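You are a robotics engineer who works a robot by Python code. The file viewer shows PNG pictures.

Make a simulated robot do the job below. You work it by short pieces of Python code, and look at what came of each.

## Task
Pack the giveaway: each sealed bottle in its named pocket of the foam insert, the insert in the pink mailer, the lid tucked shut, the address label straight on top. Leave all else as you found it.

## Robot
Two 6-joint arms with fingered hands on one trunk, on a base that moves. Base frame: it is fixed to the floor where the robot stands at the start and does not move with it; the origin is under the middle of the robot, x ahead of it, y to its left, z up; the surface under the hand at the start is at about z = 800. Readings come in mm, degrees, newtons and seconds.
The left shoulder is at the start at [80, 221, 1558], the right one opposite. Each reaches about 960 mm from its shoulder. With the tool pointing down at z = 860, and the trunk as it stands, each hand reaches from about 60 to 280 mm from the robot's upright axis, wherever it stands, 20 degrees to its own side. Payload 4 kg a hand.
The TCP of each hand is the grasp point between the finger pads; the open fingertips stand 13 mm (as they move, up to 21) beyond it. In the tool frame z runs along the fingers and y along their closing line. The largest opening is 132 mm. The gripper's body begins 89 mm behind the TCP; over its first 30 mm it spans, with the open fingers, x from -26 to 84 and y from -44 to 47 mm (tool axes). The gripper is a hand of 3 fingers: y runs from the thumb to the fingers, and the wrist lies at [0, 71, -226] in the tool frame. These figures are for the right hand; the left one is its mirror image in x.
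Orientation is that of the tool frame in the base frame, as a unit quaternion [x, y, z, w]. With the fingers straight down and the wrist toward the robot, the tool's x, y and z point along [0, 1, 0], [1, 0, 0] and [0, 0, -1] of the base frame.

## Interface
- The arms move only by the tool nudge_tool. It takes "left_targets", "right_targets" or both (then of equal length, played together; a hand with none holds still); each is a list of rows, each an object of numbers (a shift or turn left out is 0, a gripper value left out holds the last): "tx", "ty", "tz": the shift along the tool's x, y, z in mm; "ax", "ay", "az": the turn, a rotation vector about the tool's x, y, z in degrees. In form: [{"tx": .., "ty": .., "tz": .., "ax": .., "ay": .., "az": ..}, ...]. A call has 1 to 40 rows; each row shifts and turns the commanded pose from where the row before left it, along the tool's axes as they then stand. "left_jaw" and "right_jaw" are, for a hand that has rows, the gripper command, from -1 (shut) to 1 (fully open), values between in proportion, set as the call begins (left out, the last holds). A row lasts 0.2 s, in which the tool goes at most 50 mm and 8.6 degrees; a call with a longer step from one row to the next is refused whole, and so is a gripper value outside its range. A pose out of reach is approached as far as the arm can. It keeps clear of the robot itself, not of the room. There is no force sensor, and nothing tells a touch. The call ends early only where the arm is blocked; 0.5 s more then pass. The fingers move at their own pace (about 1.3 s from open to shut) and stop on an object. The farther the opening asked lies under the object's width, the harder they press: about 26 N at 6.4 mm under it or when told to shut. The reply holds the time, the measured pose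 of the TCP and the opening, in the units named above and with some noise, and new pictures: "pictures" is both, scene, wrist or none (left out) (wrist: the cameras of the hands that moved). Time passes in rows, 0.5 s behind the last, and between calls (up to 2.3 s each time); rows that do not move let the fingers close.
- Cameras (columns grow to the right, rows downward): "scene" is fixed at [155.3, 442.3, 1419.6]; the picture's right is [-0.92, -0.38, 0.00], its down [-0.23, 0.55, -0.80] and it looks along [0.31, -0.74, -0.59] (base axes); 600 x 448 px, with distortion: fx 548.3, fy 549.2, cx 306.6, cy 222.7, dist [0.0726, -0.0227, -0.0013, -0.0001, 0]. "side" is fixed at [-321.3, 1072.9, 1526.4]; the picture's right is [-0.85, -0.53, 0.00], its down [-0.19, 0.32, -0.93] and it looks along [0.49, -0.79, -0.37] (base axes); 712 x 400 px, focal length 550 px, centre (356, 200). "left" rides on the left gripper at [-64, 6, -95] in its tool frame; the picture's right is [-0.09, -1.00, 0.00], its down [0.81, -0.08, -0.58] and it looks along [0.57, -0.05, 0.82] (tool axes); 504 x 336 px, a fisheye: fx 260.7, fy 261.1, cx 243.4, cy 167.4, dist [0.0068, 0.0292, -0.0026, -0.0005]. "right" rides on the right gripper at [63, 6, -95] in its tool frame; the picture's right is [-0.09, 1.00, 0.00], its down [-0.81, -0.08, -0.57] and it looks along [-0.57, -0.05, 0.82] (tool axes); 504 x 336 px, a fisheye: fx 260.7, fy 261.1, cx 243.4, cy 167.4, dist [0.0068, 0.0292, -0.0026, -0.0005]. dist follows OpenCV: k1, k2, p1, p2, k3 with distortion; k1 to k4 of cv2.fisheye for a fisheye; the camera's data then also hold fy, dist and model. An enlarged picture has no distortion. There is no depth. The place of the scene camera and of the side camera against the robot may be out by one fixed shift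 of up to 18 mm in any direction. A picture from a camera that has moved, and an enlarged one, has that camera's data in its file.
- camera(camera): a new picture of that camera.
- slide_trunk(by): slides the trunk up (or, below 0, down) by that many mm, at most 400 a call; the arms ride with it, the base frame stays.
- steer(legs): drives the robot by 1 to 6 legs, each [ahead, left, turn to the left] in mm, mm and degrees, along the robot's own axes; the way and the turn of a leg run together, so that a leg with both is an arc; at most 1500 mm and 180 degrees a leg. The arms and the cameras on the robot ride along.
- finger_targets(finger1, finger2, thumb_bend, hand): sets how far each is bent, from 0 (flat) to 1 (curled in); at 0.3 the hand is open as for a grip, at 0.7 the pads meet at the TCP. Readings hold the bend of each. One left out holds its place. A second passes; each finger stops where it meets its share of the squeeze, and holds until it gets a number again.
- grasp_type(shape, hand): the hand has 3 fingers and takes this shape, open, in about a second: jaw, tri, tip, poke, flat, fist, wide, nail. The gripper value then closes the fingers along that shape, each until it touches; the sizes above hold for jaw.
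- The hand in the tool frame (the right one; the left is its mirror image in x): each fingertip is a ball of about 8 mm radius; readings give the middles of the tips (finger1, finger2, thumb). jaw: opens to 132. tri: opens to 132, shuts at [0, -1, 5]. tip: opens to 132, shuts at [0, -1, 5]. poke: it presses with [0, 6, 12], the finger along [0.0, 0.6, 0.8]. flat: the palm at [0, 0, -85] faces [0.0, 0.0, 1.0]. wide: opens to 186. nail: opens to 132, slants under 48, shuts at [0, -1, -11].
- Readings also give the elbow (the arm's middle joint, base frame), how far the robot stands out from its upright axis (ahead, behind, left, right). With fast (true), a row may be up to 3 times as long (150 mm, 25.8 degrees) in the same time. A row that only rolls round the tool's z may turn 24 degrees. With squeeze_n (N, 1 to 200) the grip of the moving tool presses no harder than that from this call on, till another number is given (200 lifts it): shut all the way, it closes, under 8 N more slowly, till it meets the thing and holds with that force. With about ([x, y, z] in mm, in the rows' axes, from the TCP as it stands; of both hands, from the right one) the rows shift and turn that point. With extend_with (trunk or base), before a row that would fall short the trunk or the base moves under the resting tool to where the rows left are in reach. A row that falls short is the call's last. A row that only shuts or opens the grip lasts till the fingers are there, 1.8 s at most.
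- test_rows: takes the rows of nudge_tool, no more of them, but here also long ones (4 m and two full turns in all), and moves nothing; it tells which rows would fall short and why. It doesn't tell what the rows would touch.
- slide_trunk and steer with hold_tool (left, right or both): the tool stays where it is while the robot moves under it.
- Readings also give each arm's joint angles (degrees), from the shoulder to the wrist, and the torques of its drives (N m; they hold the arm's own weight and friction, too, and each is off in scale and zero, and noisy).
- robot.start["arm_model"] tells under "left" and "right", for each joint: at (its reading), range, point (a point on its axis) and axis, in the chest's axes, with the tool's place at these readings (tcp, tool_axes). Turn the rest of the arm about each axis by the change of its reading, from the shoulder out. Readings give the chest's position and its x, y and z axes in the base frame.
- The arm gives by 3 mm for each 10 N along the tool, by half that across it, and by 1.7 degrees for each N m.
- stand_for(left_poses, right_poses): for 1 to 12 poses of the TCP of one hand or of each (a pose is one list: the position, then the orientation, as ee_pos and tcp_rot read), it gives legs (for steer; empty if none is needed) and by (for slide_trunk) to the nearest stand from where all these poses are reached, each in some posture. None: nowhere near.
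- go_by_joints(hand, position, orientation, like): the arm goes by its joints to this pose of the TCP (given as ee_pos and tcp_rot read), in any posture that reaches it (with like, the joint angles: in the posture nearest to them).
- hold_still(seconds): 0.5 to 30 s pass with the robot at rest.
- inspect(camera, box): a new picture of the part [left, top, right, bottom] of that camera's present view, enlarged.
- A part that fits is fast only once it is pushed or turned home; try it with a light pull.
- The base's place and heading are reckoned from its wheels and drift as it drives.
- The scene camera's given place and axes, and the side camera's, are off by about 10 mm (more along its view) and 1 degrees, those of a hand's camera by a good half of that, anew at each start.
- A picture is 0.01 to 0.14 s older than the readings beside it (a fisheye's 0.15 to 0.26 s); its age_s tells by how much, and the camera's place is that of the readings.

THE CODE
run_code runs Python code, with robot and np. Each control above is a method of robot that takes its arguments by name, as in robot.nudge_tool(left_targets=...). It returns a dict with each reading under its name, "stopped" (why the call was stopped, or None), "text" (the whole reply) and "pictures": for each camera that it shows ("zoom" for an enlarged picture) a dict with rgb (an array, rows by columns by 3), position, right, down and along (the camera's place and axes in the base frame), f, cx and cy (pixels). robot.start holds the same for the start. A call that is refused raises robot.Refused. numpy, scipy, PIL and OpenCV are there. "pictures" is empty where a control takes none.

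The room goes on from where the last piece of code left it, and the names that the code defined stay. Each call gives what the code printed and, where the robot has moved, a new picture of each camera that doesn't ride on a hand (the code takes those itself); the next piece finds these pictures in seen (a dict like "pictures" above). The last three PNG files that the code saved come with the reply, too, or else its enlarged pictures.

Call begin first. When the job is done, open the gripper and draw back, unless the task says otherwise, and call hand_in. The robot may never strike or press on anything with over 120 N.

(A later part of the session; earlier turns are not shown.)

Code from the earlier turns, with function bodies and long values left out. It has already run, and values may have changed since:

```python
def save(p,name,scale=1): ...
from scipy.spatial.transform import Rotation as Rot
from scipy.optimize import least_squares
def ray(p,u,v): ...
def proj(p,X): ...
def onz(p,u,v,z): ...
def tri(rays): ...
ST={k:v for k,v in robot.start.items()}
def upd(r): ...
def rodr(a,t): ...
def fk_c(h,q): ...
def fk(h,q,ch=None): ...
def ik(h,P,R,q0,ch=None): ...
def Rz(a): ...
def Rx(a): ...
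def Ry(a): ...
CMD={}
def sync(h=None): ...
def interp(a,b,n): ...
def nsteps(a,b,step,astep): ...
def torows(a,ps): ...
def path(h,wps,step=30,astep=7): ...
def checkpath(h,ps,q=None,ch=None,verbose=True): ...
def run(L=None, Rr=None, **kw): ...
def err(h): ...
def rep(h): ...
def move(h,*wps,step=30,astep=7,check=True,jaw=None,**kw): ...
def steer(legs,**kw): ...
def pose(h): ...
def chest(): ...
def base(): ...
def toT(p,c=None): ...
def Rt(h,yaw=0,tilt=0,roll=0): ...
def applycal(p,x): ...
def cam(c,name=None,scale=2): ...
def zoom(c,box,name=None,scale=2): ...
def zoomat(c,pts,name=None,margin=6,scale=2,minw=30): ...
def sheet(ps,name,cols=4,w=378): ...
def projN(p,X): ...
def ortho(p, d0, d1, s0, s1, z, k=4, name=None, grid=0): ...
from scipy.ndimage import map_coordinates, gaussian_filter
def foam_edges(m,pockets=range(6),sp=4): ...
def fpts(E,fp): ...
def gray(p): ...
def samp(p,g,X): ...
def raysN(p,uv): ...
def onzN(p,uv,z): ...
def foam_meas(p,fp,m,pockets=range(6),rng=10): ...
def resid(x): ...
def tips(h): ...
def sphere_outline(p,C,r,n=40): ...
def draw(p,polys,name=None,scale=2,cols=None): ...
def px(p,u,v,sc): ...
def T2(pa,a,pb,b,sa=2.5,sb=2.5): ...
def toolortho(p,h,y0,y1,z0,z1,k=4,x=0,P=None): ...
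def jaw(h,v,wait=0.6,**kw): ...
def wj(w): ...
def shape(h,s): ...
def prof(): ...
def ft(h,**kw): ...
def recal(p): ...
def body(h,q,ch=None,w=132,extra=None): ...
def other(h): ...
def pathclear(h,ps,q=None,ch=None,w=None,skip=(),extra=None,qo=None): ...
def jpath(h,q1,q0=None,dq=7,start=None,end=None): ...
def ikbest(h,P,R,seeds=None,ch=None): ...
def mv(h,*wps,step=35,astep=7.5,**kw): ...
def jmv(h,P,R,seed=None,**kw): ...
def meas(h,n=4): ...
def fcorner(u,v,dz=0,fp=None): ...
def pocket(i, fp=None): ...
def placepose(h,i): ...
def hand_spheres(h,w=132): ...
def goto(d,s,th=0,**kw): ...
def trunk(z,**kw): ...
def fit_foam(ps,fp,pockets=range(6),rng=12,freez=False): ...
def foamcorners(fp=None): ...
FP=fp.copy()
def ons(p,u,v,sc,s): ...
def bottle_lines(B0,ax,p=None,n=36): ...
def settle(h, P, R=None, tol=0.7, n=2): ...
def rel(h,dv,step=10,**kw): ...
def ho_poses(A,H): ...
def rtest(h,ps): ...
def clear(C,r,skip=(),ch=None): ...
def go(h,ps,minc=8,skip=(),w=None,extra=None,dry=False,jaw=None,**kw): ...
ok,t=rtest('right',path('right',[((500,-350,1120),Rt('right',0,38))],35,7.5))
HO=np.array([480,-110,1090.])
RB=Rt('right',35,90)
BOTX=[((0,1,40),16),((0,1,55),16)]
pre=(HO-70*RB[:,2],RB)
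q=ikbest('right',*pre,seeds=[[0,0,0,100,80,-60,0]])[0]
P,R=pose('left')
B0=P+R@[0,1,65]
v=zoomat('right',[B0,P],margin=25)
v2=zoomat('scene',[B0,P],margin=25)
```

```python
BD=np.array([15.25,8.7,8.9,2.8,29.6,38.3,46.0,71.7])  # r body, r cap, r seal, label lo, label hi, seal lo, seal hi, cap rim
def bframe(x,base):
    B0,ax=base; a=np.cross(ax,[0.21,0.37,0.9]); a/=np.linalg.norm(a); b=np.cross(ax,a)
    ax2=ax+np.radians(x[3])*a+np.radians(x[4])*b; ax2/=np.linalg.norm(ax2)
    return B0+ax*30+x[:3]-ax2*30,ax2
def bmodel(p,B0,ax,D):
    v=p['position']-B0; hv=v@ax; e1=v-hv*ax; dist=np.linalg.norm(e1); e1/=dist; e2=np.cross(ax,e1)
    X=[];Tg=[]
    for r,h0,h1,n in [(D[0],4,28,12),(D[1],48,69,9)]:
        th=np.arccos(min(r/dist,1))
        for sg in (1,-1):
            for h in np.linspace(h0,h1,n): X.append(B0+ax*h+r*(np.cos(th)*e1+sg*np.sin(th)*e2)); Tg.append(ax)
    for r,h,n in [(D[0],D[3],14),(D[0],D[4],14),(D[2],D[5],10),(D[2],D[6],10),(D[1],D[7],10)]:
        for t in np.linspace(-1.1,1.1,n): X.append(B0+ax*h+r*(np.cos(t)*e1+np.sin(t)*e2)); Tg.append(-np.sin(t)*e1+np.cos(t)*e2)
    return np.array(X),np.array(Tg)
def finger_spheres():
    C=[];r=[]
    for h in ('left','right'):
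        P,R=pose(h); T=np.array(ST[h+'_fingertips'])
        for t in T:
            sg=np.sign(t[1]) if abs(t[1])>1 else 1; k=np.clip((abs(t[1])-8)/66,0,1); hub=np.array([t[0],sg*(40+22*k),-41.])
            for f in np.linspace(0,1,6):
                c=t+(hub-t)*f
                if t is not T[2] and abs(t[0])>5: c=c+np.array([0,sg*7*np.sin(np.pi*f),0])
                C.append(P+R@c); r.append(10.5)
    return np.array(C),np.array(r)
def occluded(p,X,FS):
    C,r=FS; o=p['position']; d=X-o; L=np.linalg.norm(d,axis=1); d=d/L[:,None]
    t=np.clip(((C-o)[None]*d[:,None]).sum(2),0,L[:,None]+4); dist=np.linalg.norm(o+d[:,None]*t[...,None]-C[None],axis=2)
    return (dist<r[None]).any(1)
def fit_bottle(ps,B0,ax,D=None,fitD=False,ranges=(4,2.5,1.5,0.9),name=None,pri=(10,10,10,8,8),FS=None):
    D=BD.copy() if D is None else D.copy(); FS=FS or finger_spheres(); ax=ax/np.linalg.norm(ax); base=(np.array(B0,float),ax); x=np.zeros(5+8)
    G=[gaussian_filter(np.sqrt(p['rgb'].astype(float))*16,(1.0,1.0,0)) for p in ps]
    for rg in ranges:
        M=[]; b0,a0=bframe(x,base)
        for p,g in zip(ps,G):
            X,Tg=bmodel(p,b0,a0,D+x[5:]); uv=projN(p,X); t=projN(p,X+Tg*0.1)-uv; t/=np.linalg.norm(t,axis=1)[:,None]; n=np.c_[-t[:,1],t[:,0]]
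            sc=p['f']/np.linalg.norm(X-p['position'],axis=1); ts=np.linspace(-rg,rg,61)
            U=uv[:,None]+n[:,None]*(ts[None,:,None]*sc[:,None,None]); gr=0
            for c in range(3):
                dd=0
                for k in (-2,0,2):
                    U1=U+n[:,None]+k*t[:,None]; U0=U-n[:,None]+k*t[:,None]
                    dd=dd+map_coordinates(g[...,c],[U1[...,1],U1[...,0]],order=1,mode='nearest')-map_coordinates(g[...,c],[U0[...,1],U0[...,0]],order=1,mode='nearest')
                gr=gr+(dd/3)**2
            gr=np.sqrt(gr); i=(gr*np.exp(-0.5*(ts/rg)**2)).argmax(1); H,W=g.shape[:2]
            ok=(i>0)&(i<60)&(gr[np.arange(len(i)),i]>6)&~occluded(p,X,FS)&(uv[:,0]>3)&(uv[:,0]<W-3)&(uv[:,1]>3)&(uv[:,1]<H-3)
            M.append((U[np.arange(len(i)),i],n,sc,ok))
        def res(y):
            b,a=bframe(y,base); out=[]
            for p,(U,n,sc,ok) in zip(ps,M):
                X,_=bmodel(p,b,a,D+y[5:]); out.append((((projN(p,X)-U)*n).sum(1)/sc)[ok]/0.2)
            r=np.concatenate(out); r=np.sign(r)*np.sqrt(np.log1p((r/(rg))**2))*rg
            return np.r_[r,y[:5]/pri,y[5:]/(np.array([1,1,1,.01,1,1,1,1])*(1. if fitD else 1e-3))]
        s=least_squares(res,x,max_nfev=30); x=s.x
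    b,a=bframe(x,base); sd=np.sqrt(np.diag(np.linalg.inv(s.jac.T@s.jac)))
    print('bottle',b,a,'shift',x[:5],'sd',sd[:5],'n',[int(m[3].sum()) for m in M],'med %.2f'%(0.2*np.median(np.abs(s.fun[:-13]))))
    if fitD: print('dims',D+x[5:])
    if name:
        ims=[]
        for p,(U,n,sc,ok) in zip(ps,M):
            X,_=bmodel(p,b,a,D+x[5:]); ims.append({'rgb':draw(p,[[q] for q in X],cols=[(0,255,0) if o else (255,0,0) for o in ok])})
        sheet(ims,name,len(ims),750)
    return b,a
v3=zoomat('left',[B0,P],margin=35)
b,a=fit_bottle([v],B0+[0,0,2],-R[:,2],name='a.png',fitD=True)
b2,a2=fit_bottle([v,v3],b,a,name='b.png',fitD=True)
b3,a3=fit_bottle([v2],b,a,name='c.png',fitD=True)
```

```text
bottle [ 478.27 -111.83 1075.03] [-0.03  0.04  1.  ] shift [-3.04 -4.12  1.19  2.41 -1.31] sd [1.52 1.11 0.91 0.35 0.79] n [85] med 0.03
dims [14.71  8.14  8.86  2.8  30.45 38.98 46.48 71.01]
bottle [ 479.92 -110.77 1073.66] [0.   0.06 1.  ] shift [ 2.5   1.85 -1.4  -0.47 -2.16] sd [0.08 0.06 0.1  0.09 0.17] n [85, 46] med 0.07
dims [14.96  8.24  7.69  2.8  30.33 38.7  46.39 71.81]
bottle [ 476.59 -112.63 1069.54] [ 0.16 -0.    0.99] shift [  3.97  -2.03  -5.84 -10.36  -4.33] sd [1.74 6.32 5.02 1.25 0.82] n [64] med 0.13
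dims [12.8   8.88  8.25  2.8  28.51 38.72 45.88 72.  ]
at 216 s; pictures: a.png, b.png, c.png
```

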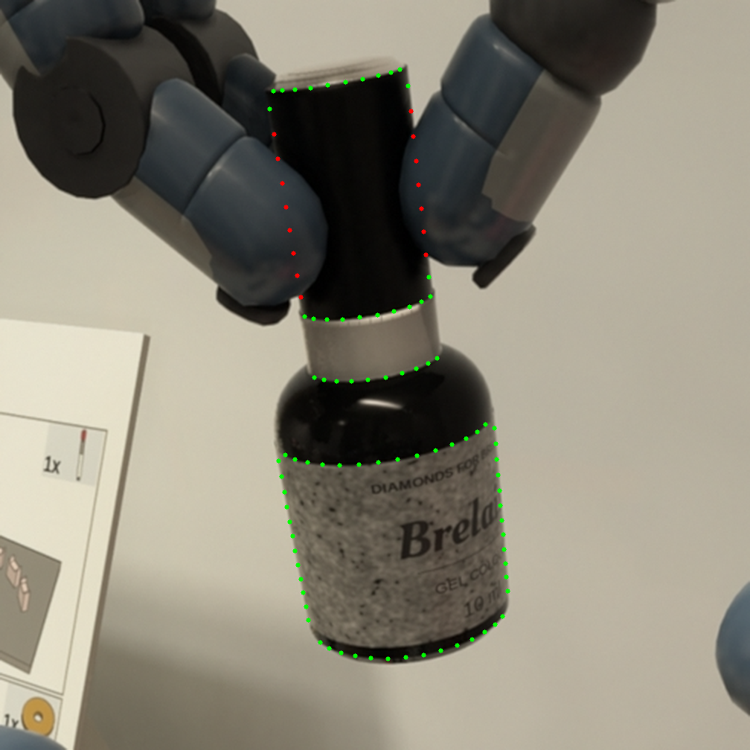

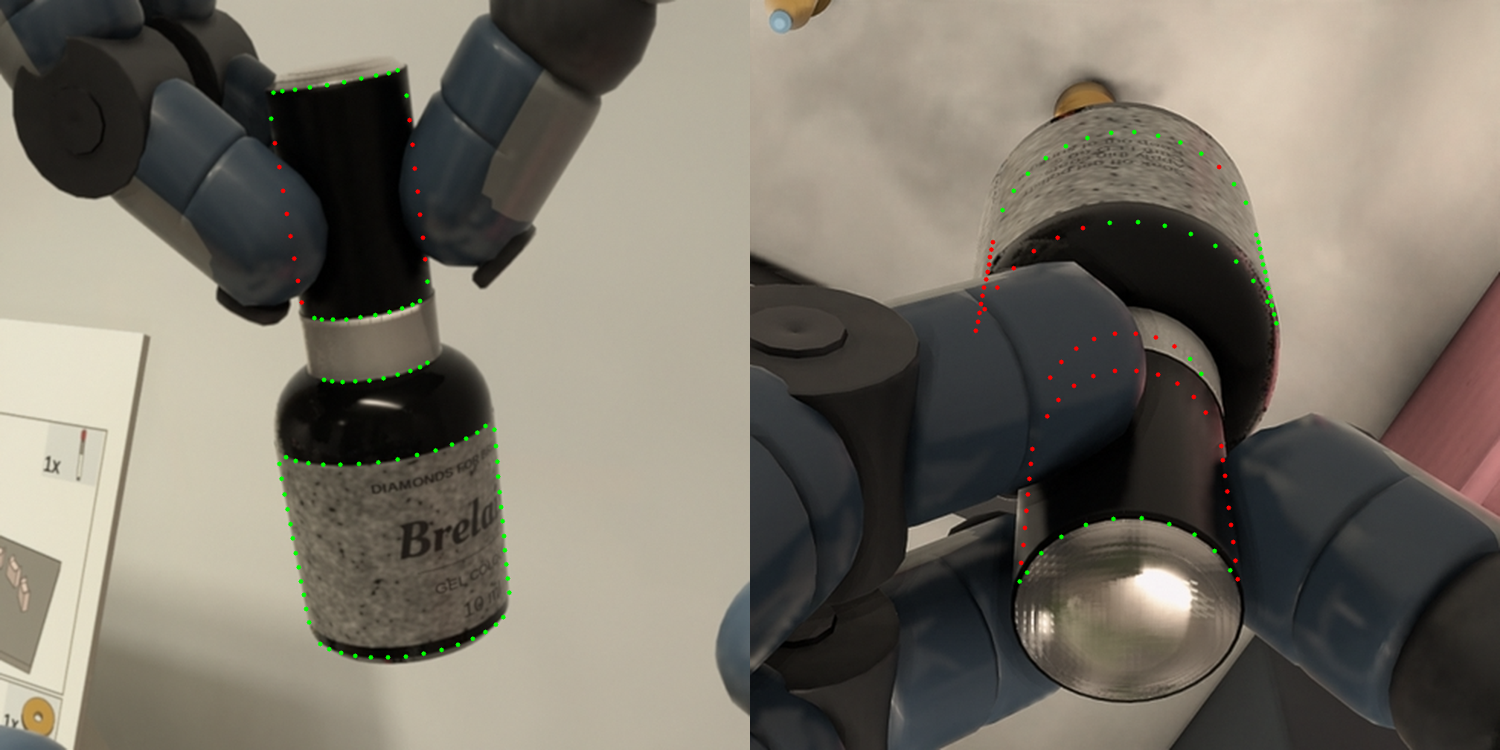

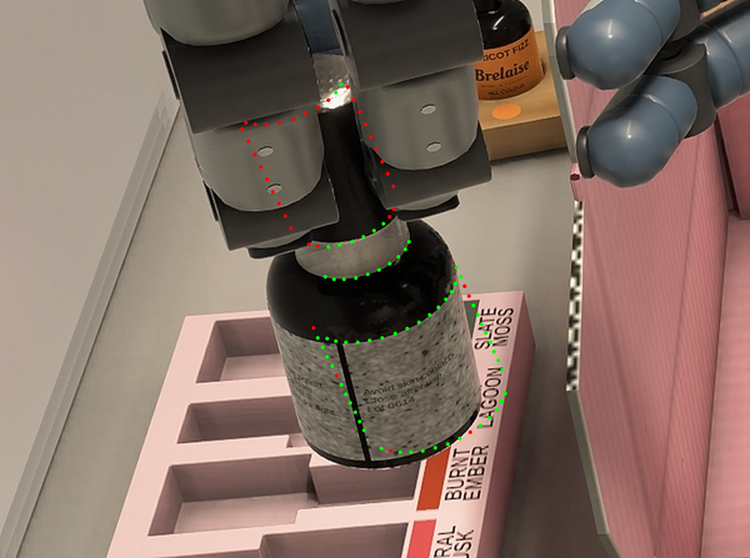

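```python
BD=np.array([15.0,8.3,8.9,2.0,30.2,38.9,46.5,71.6]); BH=73.2
b,a=fit_bottle([v],np.array([480.5,-110.3,1074.]),np.array([-0.03,0.04,1.]))
b,a=fit_bottle([v,v3],b,a,name='b.png',ranges=(2.5,1.5,0.9))
def grip_pose(h,b,a,Rnom,hb=16.5,dz=8.0):
    # tool x along the bottle axis (camera on the cap side), the axis dz beyond the TCP
    x=a*(1 if h=='right' else -1); z=Rnom[:,2]-x*(Rnom[:,2]@x); z/=np.linalg.norm(z); R=np.c_[x,np.cross(z,x),z]
    return b+a*hb-z*dz,R
G=grip_pose('right',b,a,RB,dz=7); print(G)
```

```text
bottle [ 480.95 -109.83 1074.16] [-0.03  0.04  1.  ] shift [ 0.54  0.4   0.16 -0.23  0.01] sd [0.16 0.12 0.1  0.15 0.34] n [85] med 0.03
bottle [ 482.29 -108.78 1073.71] [-0.03  0.04  1.  ] shift [ 1.24  0.98 -0.45  0.1   0.22] sd [0.05 0.05 0.04 0.09 0.12] n [85, 55] med 0.12
(array([ 476.06, -112.22, 1090.16]), array([[-0.03,  0.57,  0.82],
       [ 0.04, -0.82,  0.57],
       [ 1.  ,  0.05,  0.  ]]))
at 216 s; pictures: b.png
```

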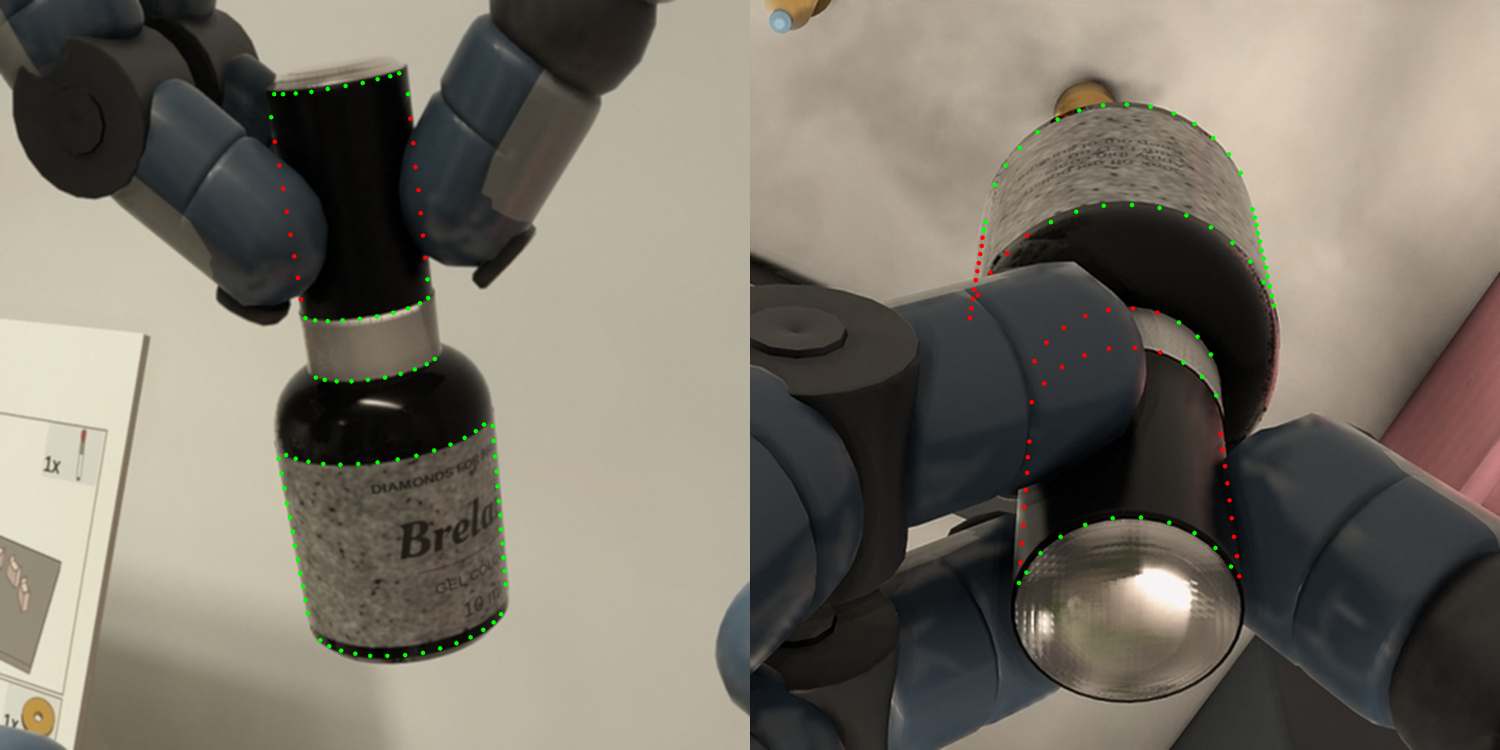

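```python
mv('right',(G[0]-35*G[1][:,2],G[1]),G,step=15,skip=('arm',),jaw=wj(50)); settle('right',G[0])
upd(robot.hold_still(seconds=0.5))
v=zoomat('right',[b,b+a*73],margin=30)
b,a=fit_bottle([v],b,a,name='a.png',ranges=(2.5,1.5,0.9))
P,R=pose('right'); print('in hand',R.T@(b-P),R.T@a)
v2=zoomat('scene',[b,b+a*73],'b.png',margin=25,scale=1.5)
```

```text
right rows 6 ik 0.0 jump 2 q [-13. -19.   0. 102.  92. -62.  -9.] {'lid': 60, 'printer': 154, 'wall': 180, 'box': 180} 
right pos [ 476.72 -114.37 1092.5 ] err [ 0.67 -2.15  2.34] [ 0.21 -0.26  0.03] w 48.9 q [-12.6, -19.8, 0.0, 103.0, 92.1, -62.7, -9.5]
right settled [ 475.56 -111.88 1089.1 ] aim [ 476.06 -112.22 1090.16]
bottle [ 480.04 -108.49 1074.1 ] [-0.01 -0.01  1.  ] shift [-1.5  -1.03  0.42 -2.62  1.25] sd [0.12 0.09 0.1  0.14 0.26] n [84] med 0.04
in hand [-15.43  -1.     5.42] [1.   0.05 0.  ]
at 220 s; pictures: scene, side, a.png, b.png
```

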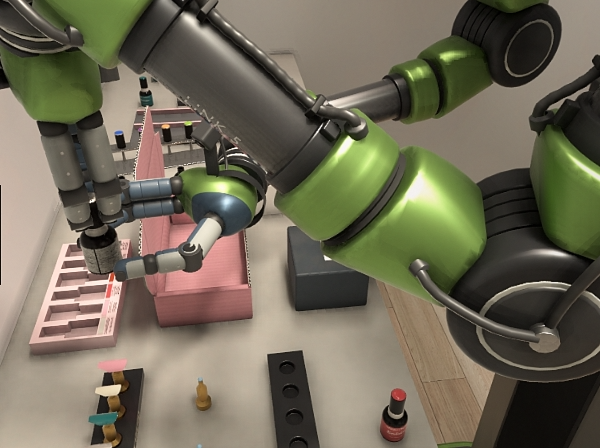

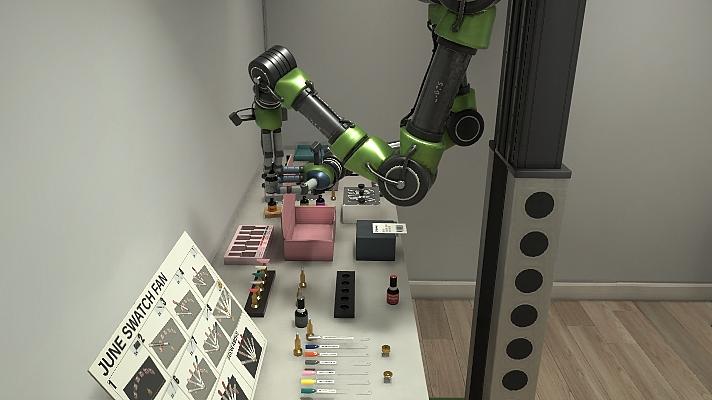

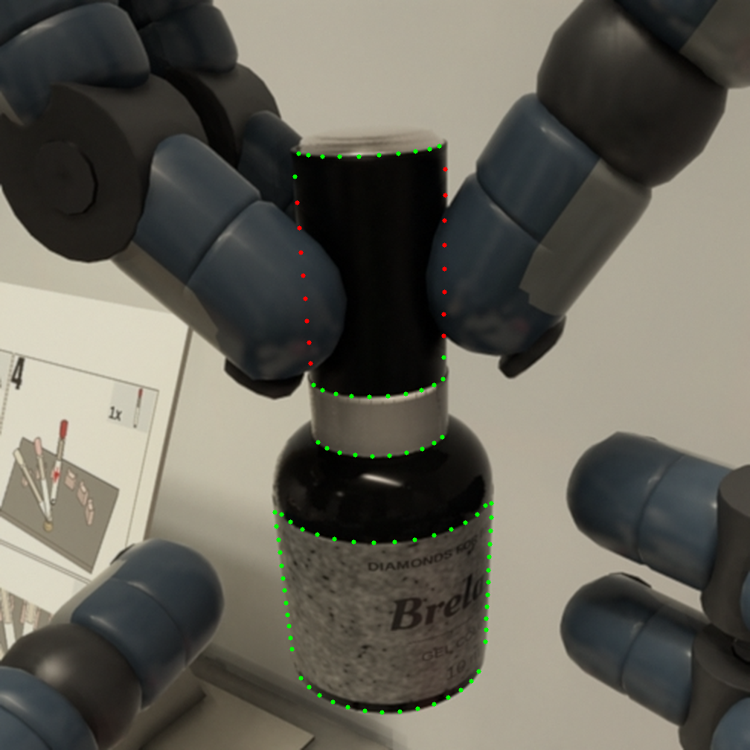

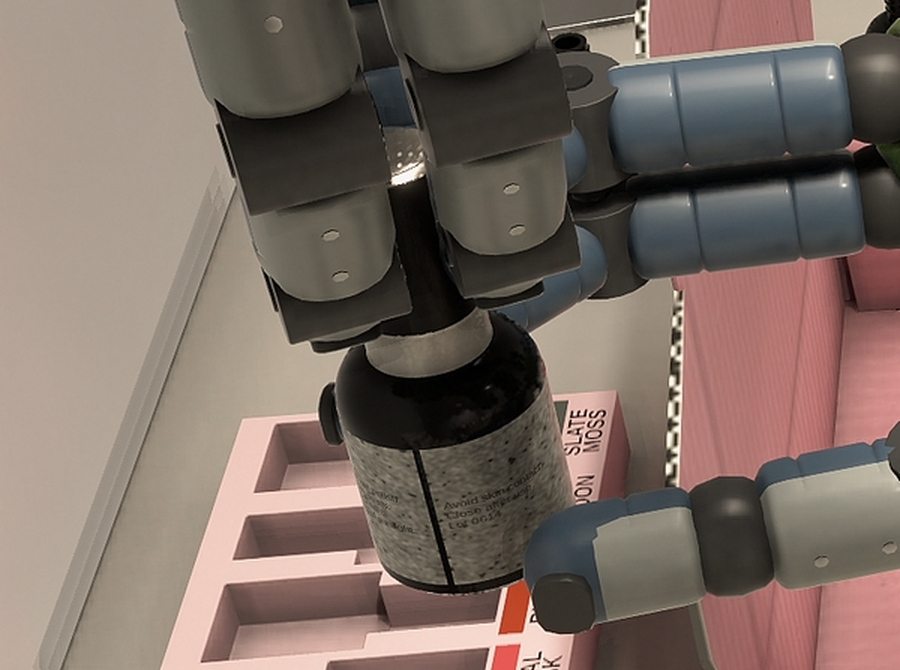

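```python
rel('right',R@np.array([0.8,0,-1.2]))
jaw('right',-1,squeeze_n=12,wait=1.0); print(ST['right_grip_width'],ST['right_fingertips'])
v=zoomat('right',[b,b+a*73],margin=30)
b,a=fit_bottle([v],b,a,name='a.png',ranges=(2.5,1.5,0.9))
P,R=pose('right'); print('in hand',R.T@(b-P),R.T@a)
```

```text
right pos [ 476.1  -112.34 1091.4 ] err [ 1.63 -1.17  1.75] [ 0.21 -0.18 -0.02] w 48.9 q [-13.0, -20.0, 0.0, 102.9, 92.3, -62.3, -9.8]
24.7 [[11.9, 21.3, 5.3], [-11.8, 19.5, 5.5], [0.5, -20.7, 3.7]]
bottle [ 482.04 -109.26 1073.93] [-0.02  0.01  1.  ] shift [ 1.61 -0.11 -0.18  1.26 -0.73] sd [0.13 0.11 0.11 0.16 0.26] n [61] med 0.03
in hand [-17.96  -0.02   6.4 ] [1.   0.02 0.  ]
at 223 s; pictures: scene, side, a.png
```

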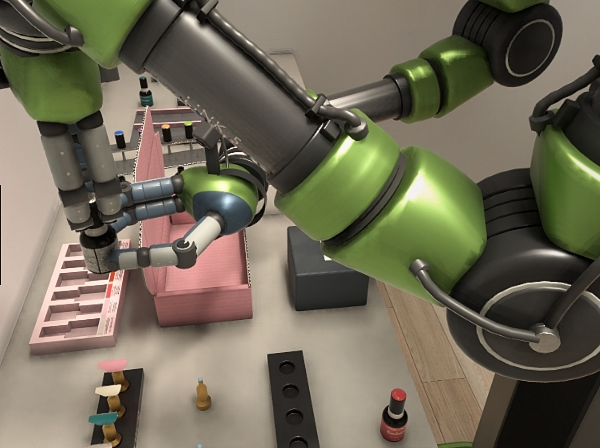

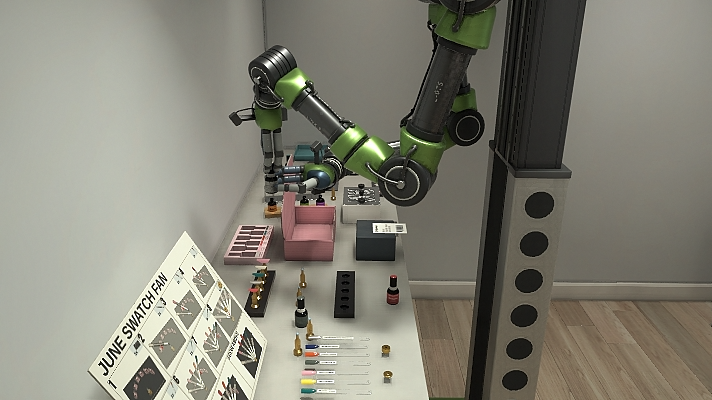

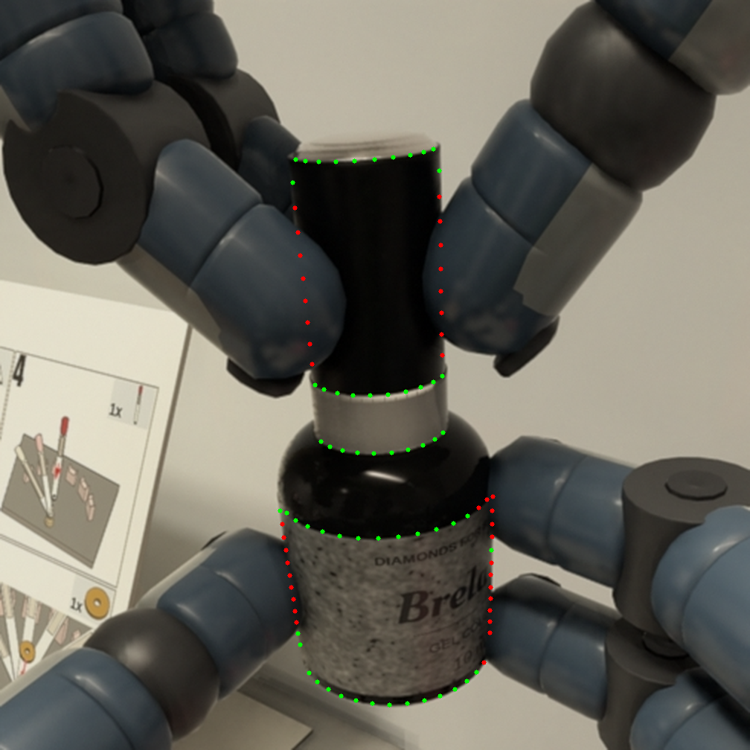

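```python
jaw('left',wj(45),wait=0.5)
mv('left',(CMD['left'][0]+[0,0,45],None),(CMD['left'][0]+[-60,150,50],Rt('left',10,15)),step=20,skip=('arm',))
def inhand(h,init,name='a.png',**kw):
    P,R=pose(h); b=P+R@init[0]; a=R@init[1]
    v=zoomat(h,[b,b+a*73],margin=30); 
    Cm=Rot.from_matrix(np.array([v['raw']['right'],v['raw']['down'],v['raw']['along']]).T)
    b,a=fit_bottle([v],b,a,name=name,**kw)
    r=(R.T@(b-P),R.T@a); print('in hand',*r,ST[h+'_grip_width']); return r
upd(robot.hold_still(seconds=0.5))
IH=inhand('right',(np.array([-18,0,6.4]),np.array([1,0.02,0])),ranges=(2.5,1.5,0.9))
```

```text
left rows 12 ik 0.0 jump 4 q [   3.   -3.    0.  145.   42. -114.  119.] {'poster': 122, 'wall': 129, 'lid': 145, 'nails': 280} 
left pos [ 421.11   41.27 1185.8 ] err [ 1.11  1.27 -3.2 ] [0.16 0.07 0.27] w 44.8 q [2.9, -4.1, 0.0, 145.4, 41.9, -113.7, 119.1]
bottle [ 481.97 -109.01 1074.24] [-0.02  0.01  1.  ] shift [ 0.86 -0.02  2.57 -0.26 -0.05] sd [0.13 0.1  0.1  0.14 0.26] n [76] med 0.06
in hand [-15.46   0.51   7.04] [1.   0.02 0.  ] 24.9
at 229 s; pictures: scene, side, a.png
```

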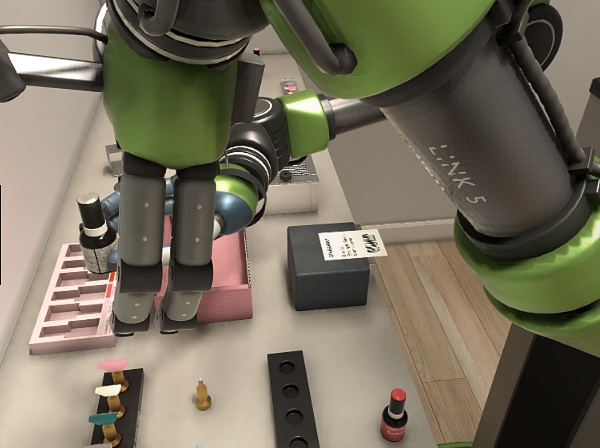

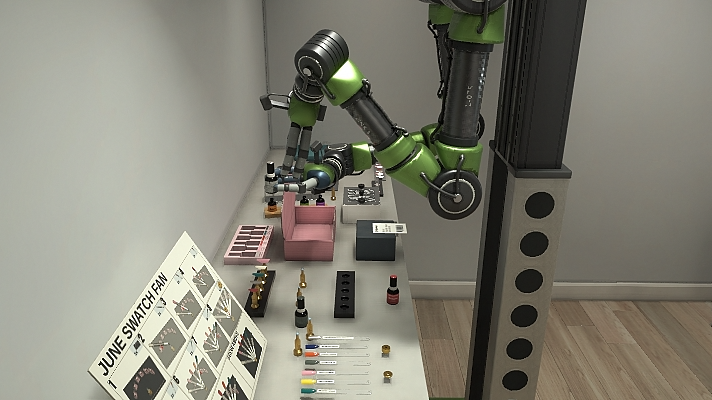

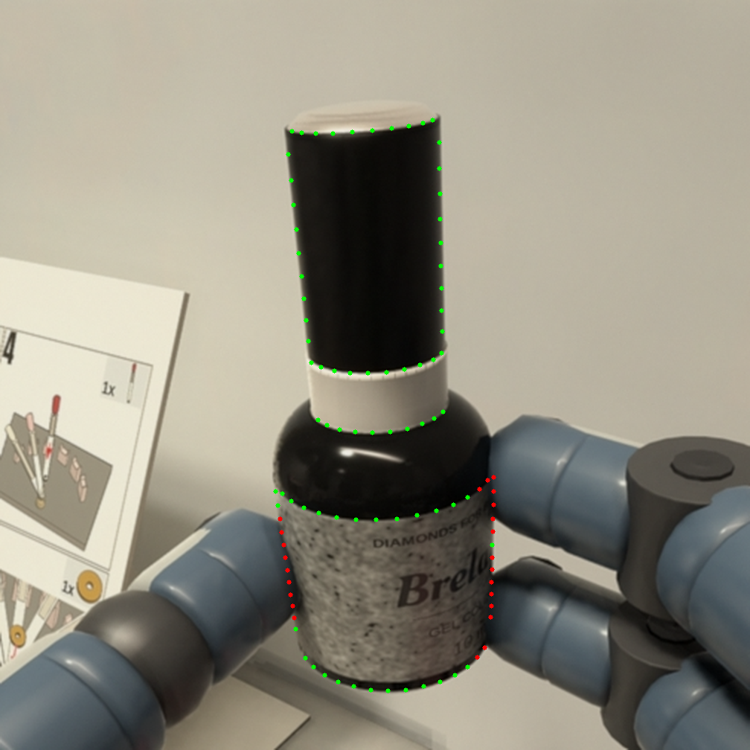

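```python
def mount(h,p):
    P,R=pose(h); q=p['raw']; return R.T@(q['position']-P), R.T@np.array([q['right'],q['down'],q['along']]).T
np.set_printoptions(precision=3)
for i in range(3):
    for h in ['right','left']:
        m=mount(h,cam(h)); m2=mount(h,zoom(h,[200,100,300,200])); print(h,pose(h)[0],m[0],m2[0],np.degrees(Rot.from_matrix(m[1]).as_rotvec()))
    upd(robot.hold_still(seconds=0.5))
np.set_printoptions(precision=2)
IH=inhand('right',IH,ranges=(2.5,1.5,0.9))
```

```text
right [ 475.399 -112.138 1089.6  ] [ 64.466   6.331 -95.053] [ 64.466   6.331 -95.053] [-26.498 -29.106  91.903]
left [ 421.061   41.189 1185.8  ] [-63.679   6.32  -95.479] [-63.679   6.32  -95.479] [-26.467  29.359 -91.781]
right [ 475.314 -112.086 1089.6  ] [ 64.466   6.331 -95.053] [ 64.466   6.331 -95.053] [-26.496 -29.102  91.902]
left [ 421.061   41.189 1185.8  ] [-63.705   6.32  -95.576] [-63.705   6.32  -95.576] [-26.459  29.36  -91.78 ]
right [ 475.314 -112.086 1089.6  ] [ 64.466   6.331 -95.053] [ 64.466   6.331 -95.053] [-26.49  -29.1    91.901]
left [ 421.061   41.189 1185.8  ] [-63.705   6.32  -95.576] [-63.705   6.32  -95.576] [-26.459  29.36  -91.78 ]
bottle [ 481.9  -108.9  1074.24] [-0.02  0.01  1.  ] shift [-0.06  0.09 -0.01 -0.04  0.01] sd [0.13 0.1  0.1  0.14 0.26] n [76] med 0.06
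in hand [-15.46   0.38   7.03] [1.   0.02 0.  ] 24.9
at 230 s; pictures: scene, side, a.png
```

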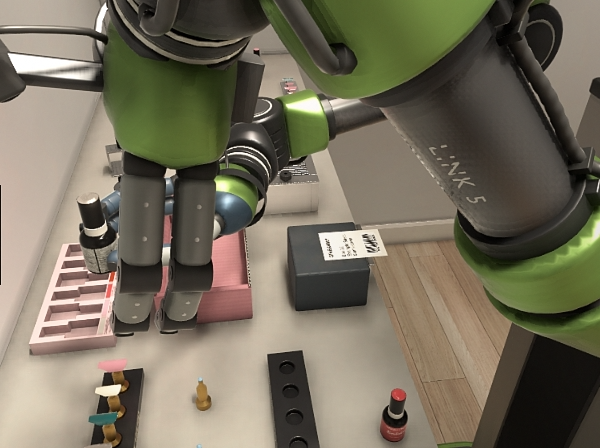

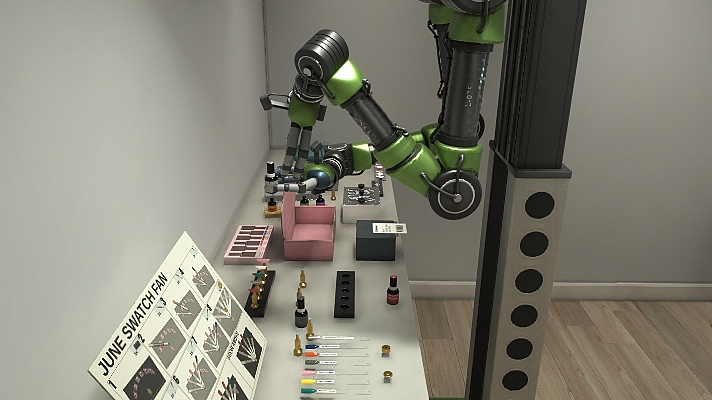

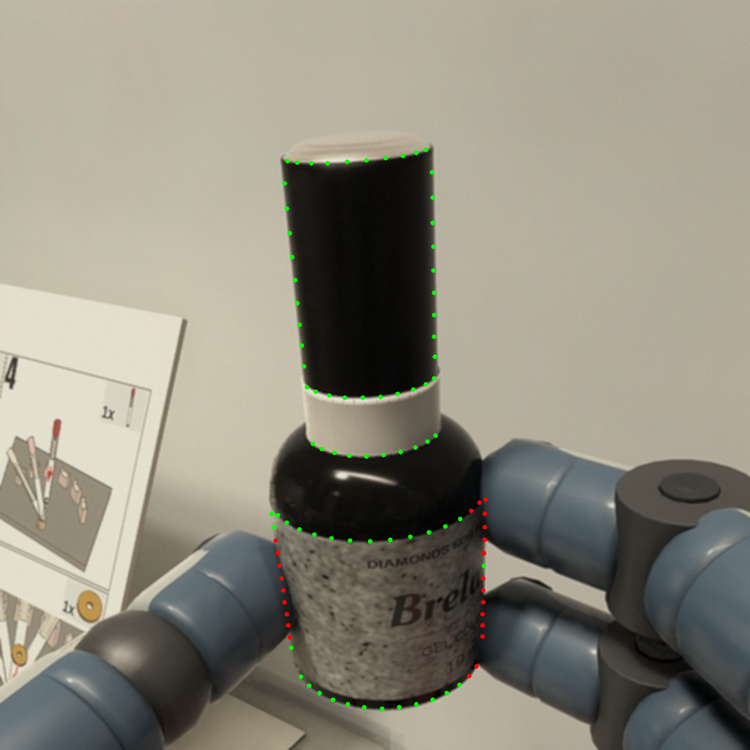

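```python
MP={'right':np.array([63.5,6.2,-95.2]),'left':np.array([-63.5,6.2,-95.2])}
MR={'right':Rot.from_rotvec(np.radians([-26.48,-29.23,91.84])).as_matrix(),'left':Rot.from_rotvec(np.radians([-26.48,29.23,-91.84])).as_matrix()}
def hp_of(p):
    h=p['cam']; q=p['raw']; C=Rot.from_matrix(np.array([q['right'],q['down'],q['along']]).T).as_matrix(); R=C@MR[h].T
    return q['position']-R@MP[h],R
def hp(h): return hp_of(cam(h))
def settle(h,P,R=None,tol=0.5,n=2):
    for i in range(n):
        p,Rm=hp(h); e=np.array(P)-p
        dR=np.eye(3) if R is None else R@Rm.T
        if np.linalg.norm(e)<tol and np.degrees(Rot.from_matrix(dR).magnitude())<0.5: break
        if np.linalg.norm(e)>10: raise Exception('settle: far off %s'%e)
        t=(CMD[h][0]+e,dR@CMD[h][1])
        run(L=[t]) if h=='left' else run(Rr=[t])
    print(h,'settled',hp(h)[0],'aim',np.array(P))
def inhand(h,init,name='a.png',**kw):
    P,R=hp(h); b=P+R@init[0]; a=R@init[1]
    v=zoomat(h,[b,b+a*73],margin=30); P,R=hp_of(v)
    b,a=fit_bottle([v],b,a,name=name,**kw)
    r=(R.T@(b-P),R.T@a); print('in hand',*r,ST[h+'_grip_width']); return r
IH=inhand('right',IH,ranges=(2.5,1.5,0.9))
def place_target(h,i,IH,hgt):
    # hand pose that puts the bottle's axis hgt above the foam top, centred on pocket i
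    c,a=pocket(i); b=c-a*BH/2+[0,0,hgt]; Rn=Rt(h,FP[3]+(0 if i%2==0 else 180),0)
    a0=Rn@IH[1]; dR=Rot.align_vectors([a],[a0])[0].as_matrix(); R=dR@Rn
    return b-R@IH[0],R
def bext(IH): return [(IH[0]+IH[1]*t,r) for t,r in [(12,17),(28,16),(50,10),(66,10)]]
T0=place_target('right',0,IH,90); print(T0)
mv('right',((470,-200,1120),Rt('right',25,70)),((560,-300,1110),Rt('right',0,18)),((580,-285,1020),Rt('right',0,3)),T0,extra=bext(IH),dry=True)
```

```text
bottle [ 481.89 -108.91 1074.23] [-0.02  0.01  1.  ] shift [-0.21  0.04 -1.12 -0.03 -0.11] sd [0.13 0.1  0.1  0.14 0.26] n [76] med 0.06
in hand [-16.57   0.19   6.81] [1.   0.02 0.  ] 24.9
(array([ 579.31, -279.77,  916.47]), array([[ 1.  ,  0.02,  0.  ],
       [ 0.02, -1.  ,  0.  ],
       [ 0.  ,  0.  , -1.  ]]))
right rows 18 ik 0.0 jump 11 q [ -1.  18.   0.  70.  40. -89.  88.] {'wall': 24, 'lid': 48, 'nails': 53, 'foam': 57}
at 230 s; pictures: scene, side, a.png
```

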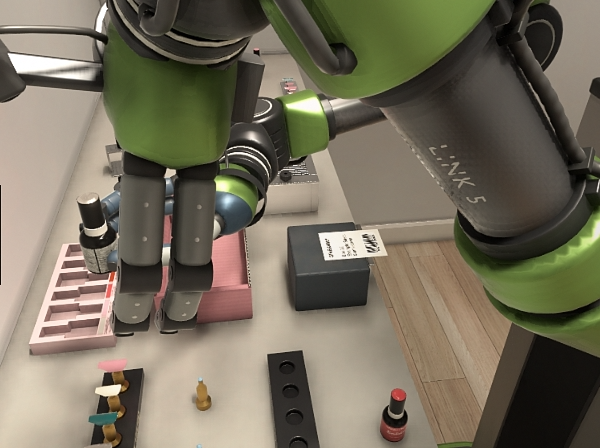

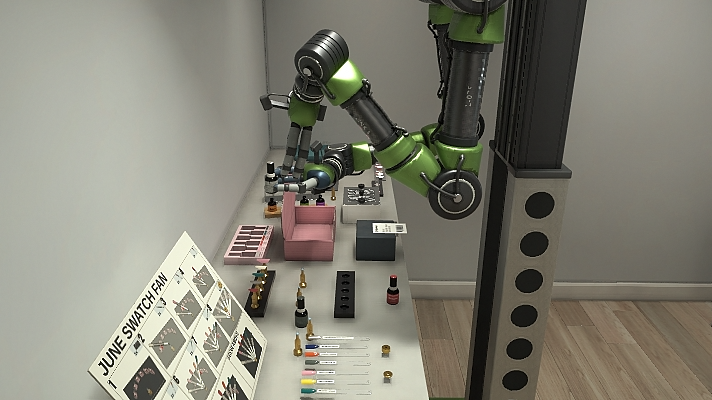

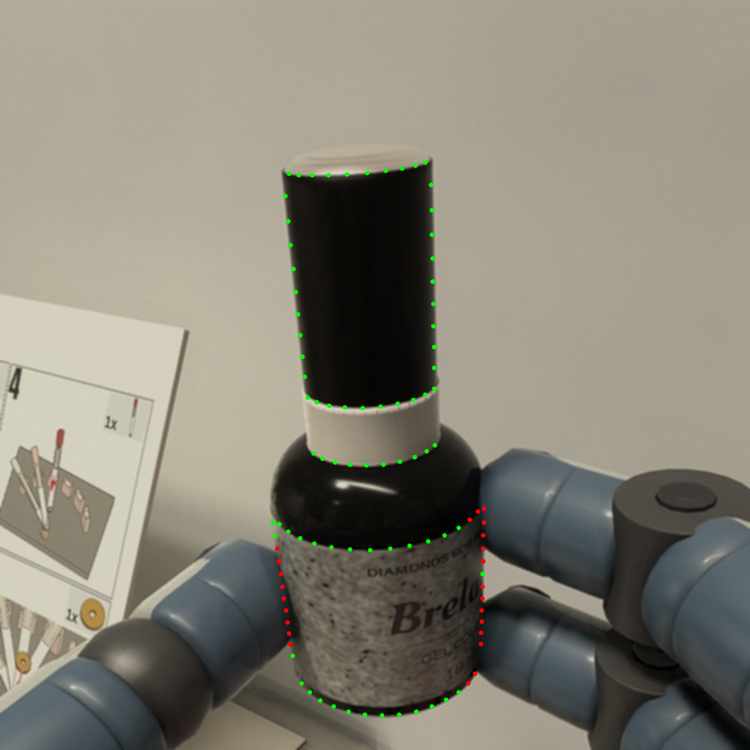

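```python
mv('right',((470,-200,1120),Rt('right',25,70)),((560,-300,1110),Rt('right',0,18)),((580,-285,1020),Rt('right',0,3)),T0,extra=bext(IH))
T1=place_target('right',0,IH,40); mv('right',T1,step=20,skip=('foam',)); settle('right',*T1)
upd(robot.hold_still(seconds=0.5))
IH=inhand('right',IH,ranges=(2.5,1.5,0.9))
z=zoomat('right',foamcorners(),margin=5); fp=fit_foam([z],FP,rng=4); fit_foam([z],FP,rng=4,freez=True)
draw(z,[foamcorners(fp)],'b.png');
zoomat('side',[(500,-280,800),(690,-280,1100)],'c.png',scale=1.5);
```

```text
right rows 18 ik 0.0 jump 11 q [ -1.  18.   0.  70.  40. -89.  88.] {'wall': 24, 'lid': 48, 'nails': 53, 'foam': 57} 
right pos [ 580.48 -279.41  918.  ] err [1.17 0.36 1.53] [ 0.27 -0.06 -0.01] w 24.9 q [-0.5, 16.6, 0.0, 72.3, 40.3, -89.2, 88.4]
right rows 3 ik 0.0 jump 5 q [ -1.  19.   0.  59.  41. -82.  82.] {'nails': 23, 'wall': 24, 'lid': 38, 'table': 55} 
right pos [ 580.77 -280.65  867.1 ] err [ 1.46 -0.88  0.63] [ 0.27 -0.06 -0.01] w 24.9 q [-0.5, 18.4, 0.0, 61.0, 40.8, -82.0, 82.4]
right settled [ 579.42 -279.75  866.7 ] aim [ 579.31 -279.77  866.47]
bottle [ 562.65 -279.51  858.88] [ 1.   -0.01 -0.01] shift [-0.06  0.66 -0.84 -0.28  0.47] sd [0.11 0.05 0.16 0.17 0.25] n [76] med 0.04
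in hand [-16.63  -0.43   7.37] [1.   0.02 0.01] 24.6
foam fit [ 591.66 -373.84  819.58   -0.73] n [136] of 242 med res 0.62
foam fit [ 592.04 -372.1   822.21   -0.46] n [136] of 242 med res 0.10
at 236 s; pictures: scene, side, a.png, b.png, c.png
```

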